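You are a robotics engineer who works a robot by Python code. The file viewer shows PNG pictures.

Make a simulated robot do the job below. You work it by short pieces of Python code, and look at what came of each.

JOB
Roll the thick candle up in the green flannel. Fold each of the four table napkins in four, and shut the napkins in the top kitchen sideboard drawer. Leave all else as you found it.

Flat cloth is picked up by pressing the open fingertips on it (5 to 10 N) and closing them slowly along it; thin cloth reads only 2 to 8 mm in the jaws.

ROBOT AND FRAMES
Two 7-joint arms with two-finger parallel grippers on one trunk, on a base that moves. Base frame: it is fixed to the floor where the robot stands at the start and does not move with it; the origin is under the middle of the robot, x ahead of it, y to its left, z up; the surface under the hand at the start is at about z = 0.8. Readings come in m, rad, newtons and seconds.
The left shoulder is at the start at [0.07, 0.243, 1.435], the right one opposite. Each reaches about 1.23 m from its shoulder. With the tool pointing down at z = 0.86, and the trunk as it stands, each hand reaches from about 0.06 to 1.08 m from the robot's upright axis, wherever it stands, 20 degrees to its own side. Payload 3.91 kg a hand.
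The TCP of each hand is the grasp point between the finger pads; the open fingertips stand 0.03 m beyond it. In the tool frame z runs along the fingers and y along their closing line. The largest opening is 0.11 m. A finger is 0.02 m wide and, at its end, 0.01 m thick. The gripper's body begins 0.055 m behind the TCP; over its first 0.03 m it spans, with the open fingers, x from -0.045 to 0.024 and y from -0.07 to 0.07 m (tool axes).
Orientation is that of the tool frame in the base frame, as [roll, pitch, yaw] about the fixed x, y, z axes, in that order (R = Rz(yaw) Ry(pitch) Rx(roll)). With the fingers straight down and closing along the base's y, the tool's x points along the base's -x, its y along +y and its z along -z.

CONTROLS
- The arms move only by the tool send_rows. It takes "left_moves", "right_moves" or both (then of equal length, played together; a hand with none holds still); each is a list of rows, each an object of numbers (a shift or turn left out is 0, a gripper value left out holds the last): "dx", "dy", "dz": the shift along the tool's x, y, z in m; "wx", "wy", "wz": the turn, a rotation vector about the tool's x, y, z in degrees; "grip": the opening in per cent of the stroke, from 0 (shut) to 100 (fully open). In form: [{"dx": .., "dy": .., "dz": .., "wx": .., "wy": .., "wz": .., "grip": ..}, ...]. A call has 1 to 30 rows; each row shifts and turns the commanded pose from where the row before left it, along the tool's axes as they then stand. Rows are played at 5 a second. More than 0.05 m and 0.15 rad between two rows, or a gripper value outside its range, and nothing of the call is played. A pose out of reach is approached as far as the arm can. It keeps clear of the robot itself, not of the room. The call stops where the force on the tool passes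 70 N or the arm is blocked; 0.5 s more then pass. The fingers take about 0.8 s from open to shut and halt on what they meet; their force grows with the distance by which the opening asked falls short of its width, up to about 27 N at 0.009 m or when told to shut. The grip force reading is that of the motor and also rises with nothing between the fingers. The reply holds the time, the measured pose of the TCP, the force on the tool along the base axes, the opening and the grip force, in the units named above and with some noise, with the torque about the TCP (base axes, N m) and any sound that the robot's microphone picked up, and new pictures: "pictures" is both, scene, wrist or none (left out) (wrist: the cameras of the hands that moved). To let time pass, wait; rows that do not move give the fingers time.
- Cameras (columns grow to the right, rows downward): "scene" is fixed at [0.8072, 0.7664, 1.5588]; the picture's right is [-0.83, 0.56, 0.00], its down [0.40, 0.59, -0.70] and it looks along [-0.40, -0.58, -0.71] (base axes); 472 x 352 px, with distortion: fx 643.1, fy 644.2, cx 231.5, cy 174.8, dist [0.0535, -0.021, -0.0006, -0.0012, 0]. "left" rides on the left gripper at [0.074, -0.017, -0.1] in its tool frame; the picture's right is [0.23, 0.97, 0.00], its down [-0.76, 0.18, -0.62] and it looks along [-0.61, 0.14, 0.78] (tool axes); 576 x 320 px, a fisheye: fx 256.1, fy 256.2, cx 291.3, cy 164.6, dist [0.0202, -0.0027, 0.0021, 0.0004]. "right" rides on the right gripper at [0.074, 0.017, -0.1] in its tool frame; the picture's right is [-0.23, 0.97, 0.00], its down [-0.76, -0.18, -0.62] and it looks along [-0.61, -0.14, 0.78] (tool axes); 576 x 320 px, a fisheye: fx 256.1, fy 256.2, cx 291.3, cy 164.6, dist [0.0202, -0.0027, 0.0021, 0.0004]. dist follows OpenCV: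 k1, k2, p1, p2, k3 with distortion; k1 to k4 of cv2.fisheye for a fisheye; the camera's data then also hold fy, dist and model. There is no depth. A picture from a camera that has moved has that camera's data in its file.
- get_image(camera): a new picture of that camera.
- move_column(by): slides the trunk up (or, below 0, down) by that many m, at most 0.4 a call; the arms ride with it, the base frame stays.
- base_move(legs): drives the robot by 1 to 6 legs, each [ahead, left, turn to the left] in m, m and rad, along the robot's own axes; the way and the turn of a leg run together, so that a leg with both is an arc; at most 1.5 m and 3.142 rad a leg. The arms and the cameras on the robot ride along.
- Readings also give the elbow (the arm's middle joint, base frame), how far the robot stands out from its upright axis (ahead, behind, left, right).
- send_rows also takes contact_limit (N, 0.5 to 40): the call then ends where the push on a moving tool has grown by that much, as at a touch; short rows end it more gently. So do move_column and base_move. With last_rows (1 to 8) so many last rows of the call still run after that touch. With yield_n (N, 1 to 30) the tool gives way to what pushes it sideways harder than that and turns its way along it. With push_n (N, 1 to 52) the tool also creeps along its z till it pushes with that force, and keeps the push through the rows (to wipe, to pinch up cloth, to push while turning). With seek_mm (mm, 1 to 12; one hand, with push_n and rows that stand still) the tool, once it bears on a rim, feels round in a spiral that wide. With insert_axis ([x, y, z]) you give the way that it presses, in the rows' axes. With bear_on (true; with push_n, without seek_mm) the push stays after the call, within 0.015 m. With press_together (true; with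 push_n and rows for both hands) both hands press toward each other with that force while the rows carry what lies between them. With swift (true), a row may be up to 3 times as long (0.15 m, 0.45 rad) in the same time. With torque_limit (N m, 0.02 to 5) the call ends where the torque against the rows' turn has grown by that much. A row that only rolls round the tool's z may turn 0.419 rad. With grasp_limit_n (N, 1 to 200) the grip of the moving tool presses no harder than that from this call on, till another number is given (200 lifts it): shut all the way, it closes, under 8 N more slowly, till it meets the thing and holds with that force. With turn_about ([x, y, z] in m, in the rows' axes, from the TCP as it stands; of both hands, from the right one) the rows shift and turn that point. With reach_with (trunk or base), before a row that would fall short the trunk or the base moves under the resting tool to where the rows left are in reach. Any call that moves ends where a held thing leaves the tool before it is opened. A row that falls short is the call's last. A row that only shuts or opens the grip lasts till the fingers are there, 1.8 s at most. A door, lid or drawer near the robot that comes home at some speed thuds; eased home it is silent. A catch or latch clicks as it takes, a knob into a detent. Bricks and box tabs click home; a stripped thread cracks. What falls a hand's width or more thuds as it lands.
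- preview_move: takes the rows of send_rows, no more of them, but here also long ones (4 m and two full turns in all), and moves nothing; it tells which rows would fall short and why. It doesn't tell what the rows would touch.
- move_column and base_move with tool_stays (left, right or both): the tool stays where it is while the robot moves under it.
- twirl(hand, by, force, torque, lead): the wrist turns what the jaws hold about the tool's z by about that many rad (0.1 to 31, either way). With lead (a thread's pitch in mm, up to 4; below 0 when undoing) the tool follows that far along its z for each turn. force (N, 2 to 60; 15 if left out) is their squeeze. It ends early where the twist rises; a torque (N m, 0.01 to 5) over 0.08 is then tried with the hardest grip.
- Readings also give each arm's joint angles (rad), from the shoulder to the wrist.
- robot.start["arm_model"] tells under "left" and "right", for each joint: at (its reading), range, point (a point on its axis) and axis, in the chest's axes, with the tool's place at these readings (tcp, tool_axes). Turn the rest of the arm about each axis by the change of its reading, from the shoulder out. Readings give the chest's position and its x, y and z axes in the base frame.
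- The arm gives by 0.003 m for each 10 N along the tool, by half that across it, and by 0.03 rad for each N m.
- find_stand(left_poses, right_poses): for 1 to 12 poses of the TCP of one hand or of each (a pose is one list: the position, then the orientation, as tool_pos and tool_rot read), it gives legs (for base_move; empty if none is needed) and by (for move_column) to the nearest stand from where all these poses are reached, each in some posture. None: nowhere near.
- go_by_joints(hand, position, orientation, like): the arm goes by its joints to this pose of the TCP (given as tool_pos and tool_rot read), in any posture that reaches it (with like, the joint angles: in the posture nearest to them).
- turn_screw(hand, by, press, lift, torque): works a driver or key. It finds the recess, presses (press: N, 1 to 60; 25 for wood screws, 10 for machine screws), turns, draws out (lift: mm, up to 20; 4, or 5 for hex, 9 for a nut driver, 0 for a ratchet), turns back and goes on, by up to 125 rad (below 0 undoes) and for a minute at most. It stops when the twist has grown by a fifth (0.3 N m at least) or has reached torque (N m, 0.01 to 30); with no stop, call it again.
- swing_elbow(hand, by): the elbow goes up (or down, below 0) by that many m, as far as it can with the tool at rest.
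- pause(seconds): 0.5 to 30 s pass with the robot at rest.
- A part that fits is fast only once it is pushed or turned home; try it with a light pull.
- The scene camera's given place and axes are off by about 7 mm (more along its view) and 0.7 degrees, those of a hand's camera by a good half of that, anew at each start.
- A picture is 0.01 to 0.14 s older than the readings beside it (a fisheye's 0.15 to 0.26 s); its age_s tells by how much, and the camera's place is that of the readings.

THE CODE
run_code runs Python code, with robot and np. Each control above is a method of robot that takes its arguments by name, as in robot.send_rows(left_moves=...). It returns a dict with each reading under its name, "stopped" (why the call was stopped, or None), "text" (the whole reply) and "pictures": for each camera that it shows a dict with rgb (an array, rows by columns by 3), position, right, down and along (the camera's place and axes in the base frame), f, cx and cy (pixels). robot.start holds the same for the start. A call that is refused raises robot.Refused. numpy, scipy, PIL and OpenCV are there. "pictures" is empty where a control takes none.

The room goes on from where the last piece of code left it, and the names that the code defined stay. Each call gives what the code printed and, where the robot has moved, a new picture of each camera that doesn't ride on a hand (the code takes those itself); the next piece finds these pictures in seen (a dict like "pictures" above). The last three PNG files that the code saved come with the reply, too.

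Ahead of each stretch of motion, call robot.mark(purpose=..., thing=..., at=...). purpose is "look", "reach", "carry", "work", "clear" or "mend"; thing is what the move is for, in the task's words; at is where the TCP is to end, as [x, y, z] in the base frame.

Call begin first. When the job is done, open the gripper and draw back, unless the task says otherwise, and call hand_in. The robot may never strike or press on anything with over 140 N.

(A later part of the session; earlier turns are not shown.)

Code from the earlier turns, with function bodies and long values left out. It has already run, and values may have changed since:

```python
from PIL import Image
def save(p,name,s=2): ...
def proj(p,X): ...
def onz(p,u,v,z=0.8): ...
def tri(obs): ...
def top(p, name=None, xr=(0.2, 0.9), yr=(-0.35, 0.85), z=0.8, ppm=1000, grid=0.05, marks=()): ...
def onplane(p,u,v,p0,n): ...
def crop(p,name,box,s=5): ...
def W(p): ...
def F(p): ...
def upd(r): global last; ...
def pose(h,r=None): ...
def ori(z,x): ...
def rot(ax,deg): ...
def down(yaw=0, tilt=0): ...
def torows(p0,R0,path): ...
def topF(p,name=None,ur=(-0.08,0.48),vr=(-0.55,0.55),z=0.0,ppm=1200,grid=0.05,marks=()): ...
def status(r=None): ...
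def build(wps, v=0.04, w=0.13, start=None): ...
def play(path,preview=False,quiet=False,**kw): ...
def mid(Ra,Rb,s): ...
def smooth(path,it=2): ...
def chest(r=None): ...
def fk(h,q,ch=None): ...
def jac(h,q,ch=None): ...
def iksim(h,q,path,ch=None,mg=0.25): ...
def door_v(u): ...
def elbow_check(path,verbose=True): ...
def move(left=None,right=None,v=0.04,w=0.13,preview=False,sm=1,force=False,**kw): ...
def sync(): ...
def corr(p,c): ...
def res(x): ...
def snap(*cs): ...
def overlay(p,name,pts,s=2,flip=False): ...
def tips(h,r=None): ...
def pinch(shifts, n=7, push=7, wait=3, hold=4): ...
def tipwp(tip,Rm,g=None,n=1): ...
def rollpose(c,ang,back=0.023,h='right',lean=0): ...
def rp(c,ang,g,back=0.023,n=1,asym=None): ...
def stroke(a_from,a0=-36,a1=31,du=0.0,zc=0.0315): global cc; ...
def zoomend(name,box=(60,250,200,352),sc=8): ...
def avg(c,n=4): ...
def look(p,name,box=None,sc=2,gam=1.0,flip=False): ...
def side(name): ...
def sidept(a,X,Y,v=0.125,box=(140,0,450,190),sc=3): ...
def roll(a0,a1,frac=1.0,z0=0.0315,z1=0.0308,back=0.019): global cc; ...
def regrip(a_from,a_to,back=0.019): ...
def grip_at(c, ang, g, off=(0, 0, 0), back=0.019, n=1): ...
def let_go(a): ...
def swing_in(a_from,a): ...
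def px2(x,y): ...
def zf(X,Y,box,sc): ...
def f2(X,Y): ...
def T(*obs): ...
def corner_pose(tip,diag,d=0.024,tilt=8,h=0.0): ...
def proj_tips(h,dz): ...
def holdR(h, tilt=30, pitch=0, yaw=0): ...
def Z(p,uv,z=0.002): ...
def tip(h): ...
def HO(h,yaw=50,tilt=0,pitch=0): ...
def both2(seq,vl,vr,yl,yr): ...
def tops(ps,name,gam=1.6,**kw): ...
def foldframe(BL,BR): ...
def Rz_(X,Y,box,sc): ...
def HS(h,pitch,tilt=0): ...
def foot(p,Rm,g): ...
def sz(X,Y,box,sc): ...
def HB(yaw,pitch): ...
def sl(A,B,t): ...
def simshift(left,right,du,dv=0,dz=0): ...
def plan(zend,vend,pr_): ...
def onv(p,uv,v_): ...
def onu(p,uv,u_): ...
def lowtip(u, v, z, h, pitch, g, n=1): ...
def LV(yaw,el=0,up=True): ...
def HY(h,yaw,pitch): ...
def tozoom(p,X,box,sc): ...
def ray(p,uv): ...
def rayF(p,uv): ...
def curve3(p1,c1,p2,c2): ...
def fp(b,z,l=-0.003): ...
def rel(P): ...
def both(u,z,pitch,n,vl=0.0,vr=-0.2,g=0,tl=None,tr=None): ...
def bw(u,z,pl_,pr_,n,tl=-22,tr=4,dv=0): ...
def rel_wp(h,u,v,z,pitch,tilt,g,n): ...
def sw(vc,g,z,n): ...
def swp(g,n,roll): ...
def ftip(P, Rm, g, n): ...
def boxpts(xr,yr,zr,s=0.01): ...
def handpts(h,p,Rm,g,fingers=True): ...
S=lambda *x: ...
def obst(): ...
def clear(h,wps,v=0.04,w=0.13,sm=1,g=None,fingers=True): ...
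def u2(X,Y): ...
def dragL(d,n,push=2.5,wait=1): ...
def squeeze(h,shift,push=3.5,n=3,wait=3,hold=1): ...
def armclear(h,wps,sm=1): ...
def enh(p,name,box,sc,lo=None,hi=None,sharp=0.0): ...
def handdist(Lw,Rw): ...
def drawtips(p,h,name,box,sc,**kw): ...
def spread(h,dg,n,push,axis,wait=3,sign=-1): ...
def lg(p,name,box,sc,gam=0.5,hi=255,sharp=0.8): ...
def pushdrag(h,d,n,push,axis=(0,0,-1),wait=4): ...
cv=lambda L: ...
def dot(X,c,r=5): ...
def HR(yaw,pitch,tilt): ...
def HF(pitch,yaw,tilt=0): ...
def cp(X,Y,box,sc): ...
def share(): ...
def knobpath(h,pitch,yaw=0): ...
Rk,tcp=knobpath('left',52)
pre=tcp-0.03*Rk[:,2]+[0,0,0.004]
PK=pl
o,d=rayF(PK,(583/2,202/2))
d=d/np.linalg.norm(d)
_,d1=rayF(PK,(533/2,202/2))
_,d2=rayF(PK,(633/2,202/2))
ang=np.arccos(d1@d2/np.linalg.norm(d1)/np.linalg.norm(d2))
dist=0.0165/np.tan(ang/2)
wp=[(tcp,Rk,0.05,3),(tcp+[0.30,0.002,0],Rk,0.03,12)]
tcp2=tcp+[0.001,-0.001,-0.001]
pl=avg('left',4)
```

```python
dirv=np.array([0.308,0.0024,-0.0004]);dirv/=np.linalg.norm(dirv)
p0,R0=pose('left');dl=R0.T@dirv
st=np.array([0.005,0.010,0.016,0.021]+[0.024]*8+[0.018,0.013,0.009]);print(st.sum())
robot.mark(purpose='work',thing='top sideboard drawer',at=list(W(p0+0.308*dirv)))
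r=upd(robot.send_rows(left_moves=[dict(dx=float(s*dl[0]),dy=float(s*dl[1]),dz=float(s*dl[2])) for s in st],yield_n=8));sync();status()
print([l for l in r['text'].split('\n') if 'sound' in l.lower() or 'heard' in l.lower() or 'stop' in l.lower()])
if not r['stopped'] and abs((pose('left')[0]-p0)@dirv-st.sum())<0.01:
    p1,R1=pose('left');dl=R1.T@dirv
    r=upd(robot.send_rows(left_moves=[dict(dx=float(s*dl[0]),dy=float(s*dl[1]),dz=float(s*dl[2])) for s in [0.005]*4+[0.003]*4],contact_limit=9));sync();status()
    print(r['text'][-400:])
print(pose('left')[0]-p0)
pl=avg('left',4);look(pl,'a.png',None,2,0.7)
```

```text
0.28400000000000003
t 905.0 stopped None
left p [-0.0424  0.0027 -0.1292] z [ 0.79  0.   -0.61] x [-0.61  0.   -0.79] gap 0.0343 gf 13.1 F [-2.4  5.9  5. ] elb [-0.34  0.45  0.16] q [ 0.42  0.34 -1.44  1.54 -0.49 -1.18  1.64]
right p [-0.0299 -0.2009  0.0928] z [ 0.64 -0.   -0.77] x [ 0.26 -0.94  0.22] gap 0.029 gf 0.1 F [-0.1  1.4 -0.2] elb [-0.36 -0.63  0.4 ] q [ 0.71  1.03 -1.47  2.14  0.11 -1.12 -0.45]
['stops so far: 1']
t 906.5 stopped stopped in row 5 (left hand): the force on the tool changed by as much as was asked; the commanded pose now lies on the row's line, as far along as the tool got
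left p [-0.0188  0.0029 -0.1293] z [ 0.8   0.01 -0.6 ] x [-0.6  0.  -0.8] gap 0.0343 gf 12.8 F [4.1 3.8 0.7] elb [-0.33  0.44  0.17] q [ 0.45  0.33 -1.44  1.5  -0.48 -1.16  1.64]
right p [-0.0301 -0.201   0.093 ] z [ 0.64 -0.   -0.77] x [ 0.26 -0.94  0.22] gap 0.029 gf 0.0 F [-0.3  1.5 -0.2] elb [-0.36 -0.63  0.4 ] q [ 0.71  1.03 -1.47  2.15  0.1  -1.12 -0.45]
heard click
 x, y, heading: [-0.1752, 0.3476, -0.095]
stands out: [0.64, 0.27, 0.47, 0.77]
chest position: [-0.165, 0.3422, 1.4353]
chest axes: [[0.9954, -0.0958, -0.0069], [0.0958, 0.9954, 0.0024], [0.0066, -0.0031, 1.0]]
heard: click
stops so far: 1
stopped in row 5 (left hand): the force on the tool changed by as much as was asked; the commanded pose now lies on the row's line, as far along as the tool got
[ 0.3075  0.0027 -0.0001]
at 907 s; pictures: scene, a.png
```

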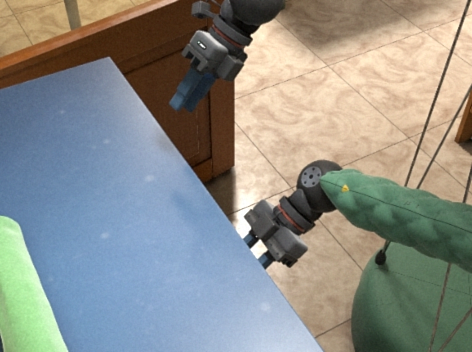

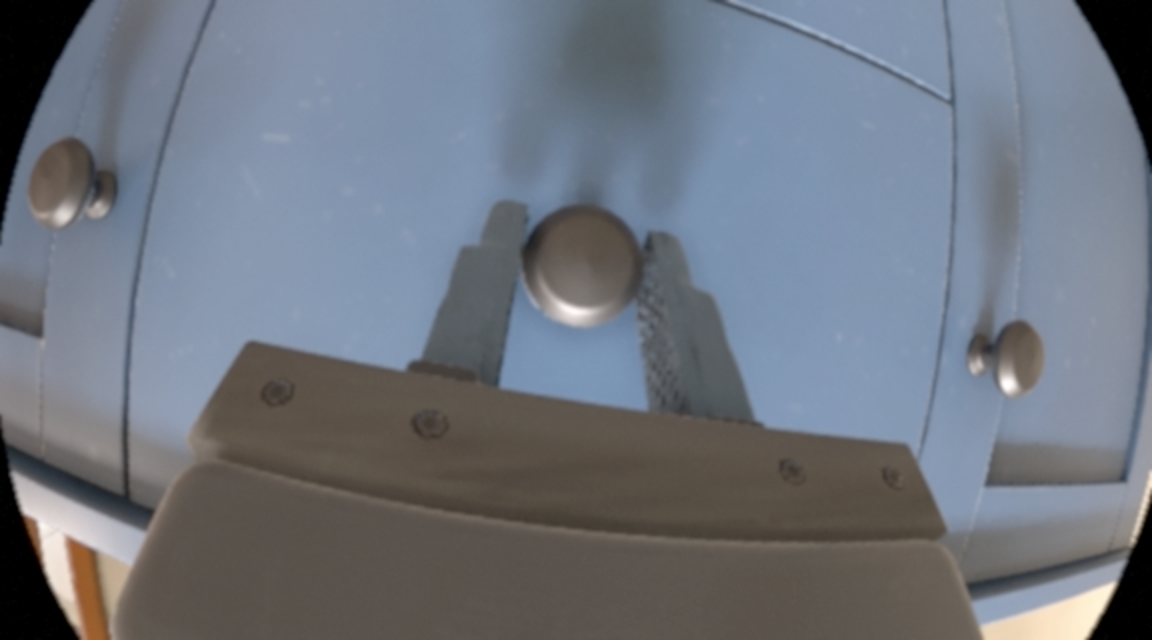

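```python
p1,R1=pose('left');pR,RR=pose('right')
Lw=[(p1,R1,0.058,2),(p1-0.05*R1[:,2],R1,0.065,2),tipwp((-0.13,0.03,-0.02),down(0,48),0.08,3),tipwp((-0.17,0.08,0.11),down(-8,42),0.09,4)]
Rw=[(pR,RR,0.029,4),tipwp((-0.06,-0.19,0.13),HF(40,-250),0.08,7)]
clear('left',Lw);handdist(Lw,Rw)
robot.mark(purpose='clear',thing='top sideboard drawer',at=list(W(Lw[-1][0])))
move(left=Lw[:3],quiet=True,grasp_limit_n=200)
pa=avg('left',4)
move(left=Lw[3:],right=Rw[1:])
pl=avg('left',8);ps=avg('scene',4)
look(pa,'a.png',None,2,0.8);look(pl,'b.png',None,2,1.2);look(ps,'c.png',None,2,1.0)
```

```text
left clear [0.04, 0.04, 0.027, 0.017, 0.022, 0.004, 0.005, 0.016, 0.049, 0.087, 0.125, 0.15] worst at [-0.268 -0.02  -0.032]
hands [0.06 0.06 0.06 0.06 0.06 0.06 0.06 0.06 0.06 0.06 0.06 0.06 0.07 0.09 0.11 0.12 0.13 0.15 0.16]
   ["left joints allow a turn about the tool's z of: [5.585, -2.269]", 'stops so far: 1']
   ["left joints allow a turn about the tool's z of: [5.411, -2.618]", "right joints allow a turn about the tool's z of: [4.887, -3.142]", 'stops so far: 1']
t 911.0 stopped None
left p [-0.1899  0.0834  0.1315] z [ 0.67 -0.09 -0.74] x [-0.73  0.1  -0.67] gap 0.0882 gf 0.0 F [-0.1 -0.3  0.5] elb [-0.36  0.6   0.23] q [ 0.44  0.65 -1.42  2.34 -0.2  -1.56  1.33]
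right p [-0.0793 -0.1894  0.1535] z [ 0.64 -0.   -0.76] x [ 0.26 -0.94  0.22] gap 0.0799 gf 0.0 F [-0.1  1.7 -0.3] elb [-0.37 -0.64  0.43] q [ 0.71  1.09 -1.45  2.32  0.12 -1.23 -0.44]
at 911 s; pictures: scene, a.png, b.png, c.png
```

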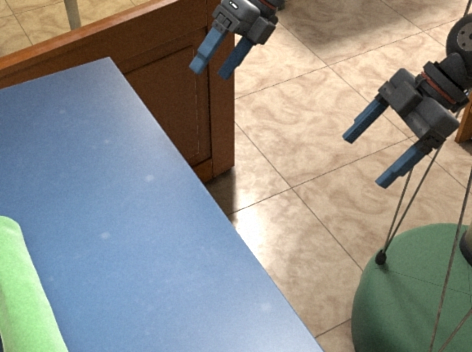

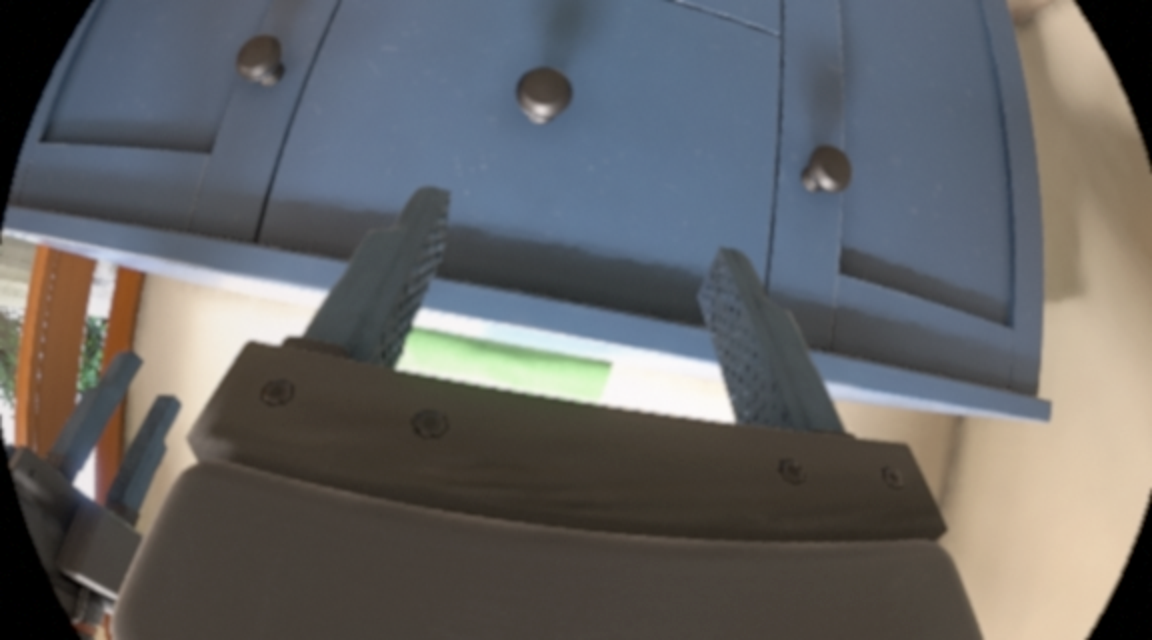

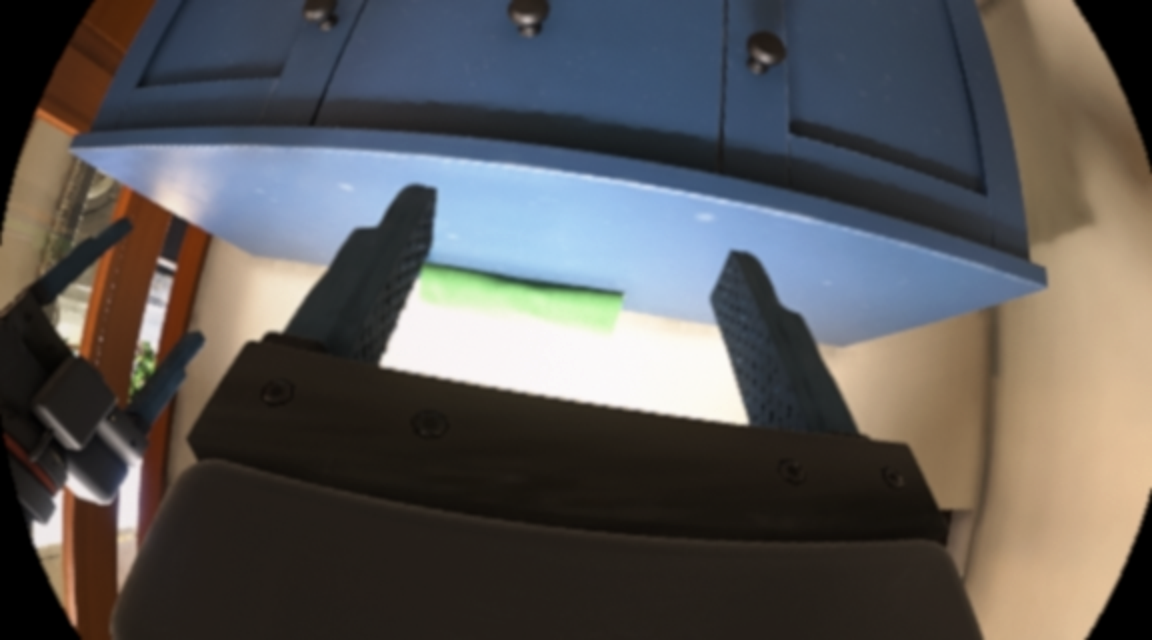

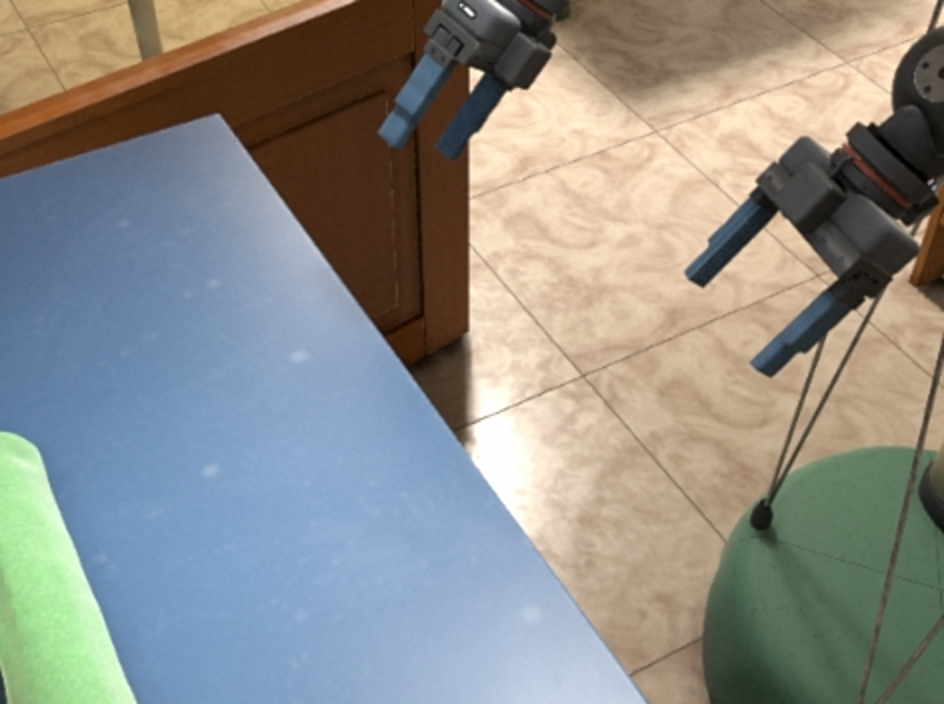

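```python
s0=robot.start['pictures']['scene']['rgb']
Image.fromarray(np.hstack([s0,ps['rgb']])).resize((472*3,352*3//2),Image.BICUBIC).save('a.png')
lg(pl,'b.png',(195,115,330,180),8,1.8,255,0.6)
pr=avg('right',6);look(pr,'c.png',None,2,1.1)
```

```text
at 911 s; pictures: a.png, b.png, c.png
```

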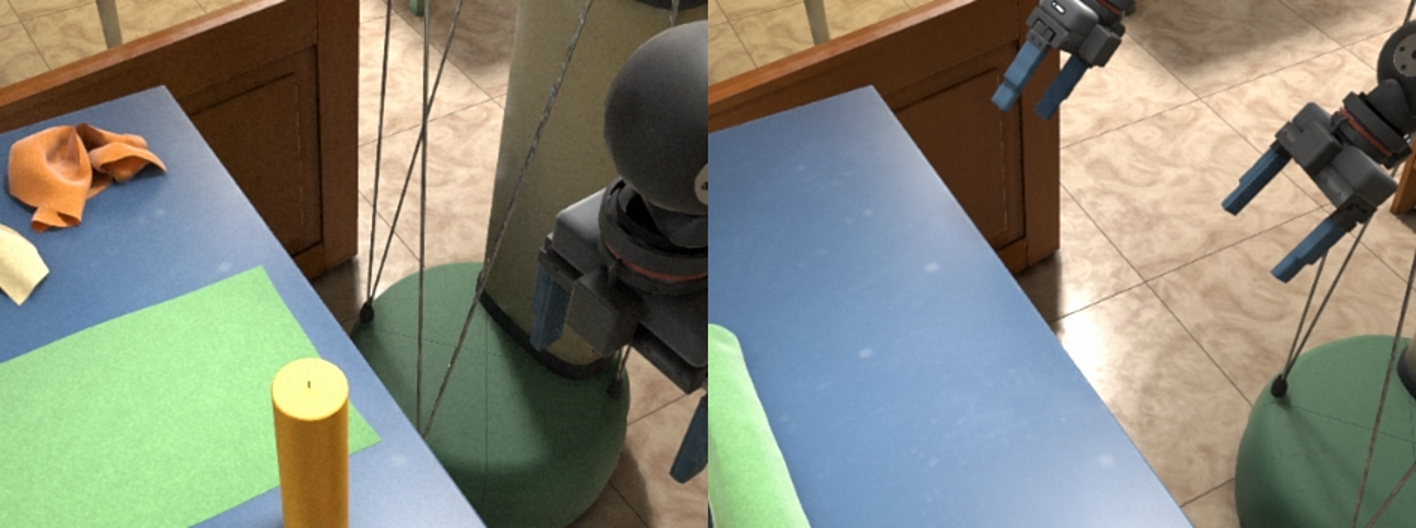

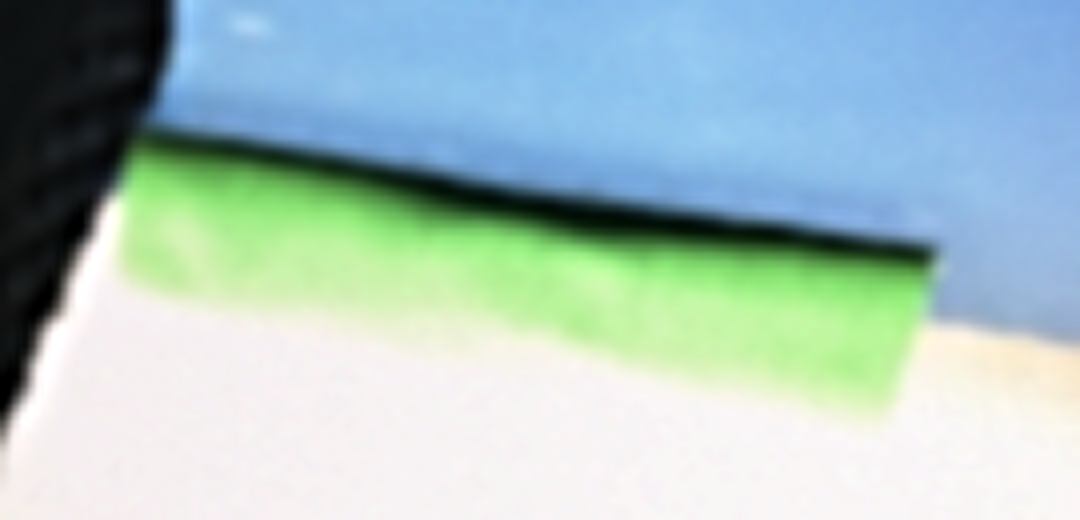

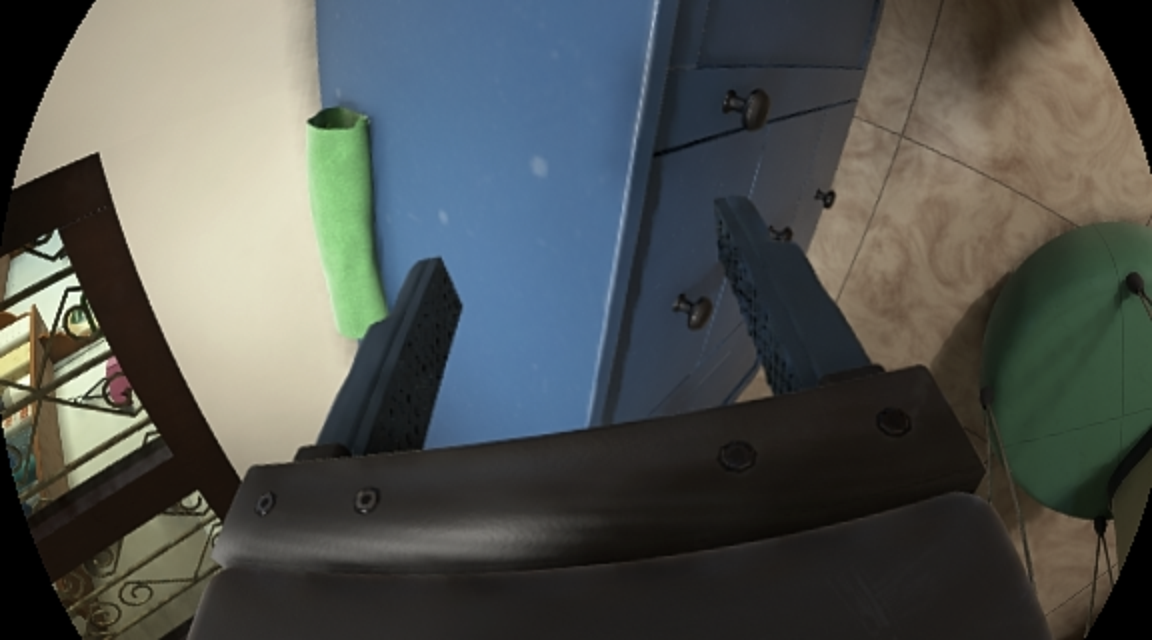

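Request:
hand_in()

```text
Handed in.
```

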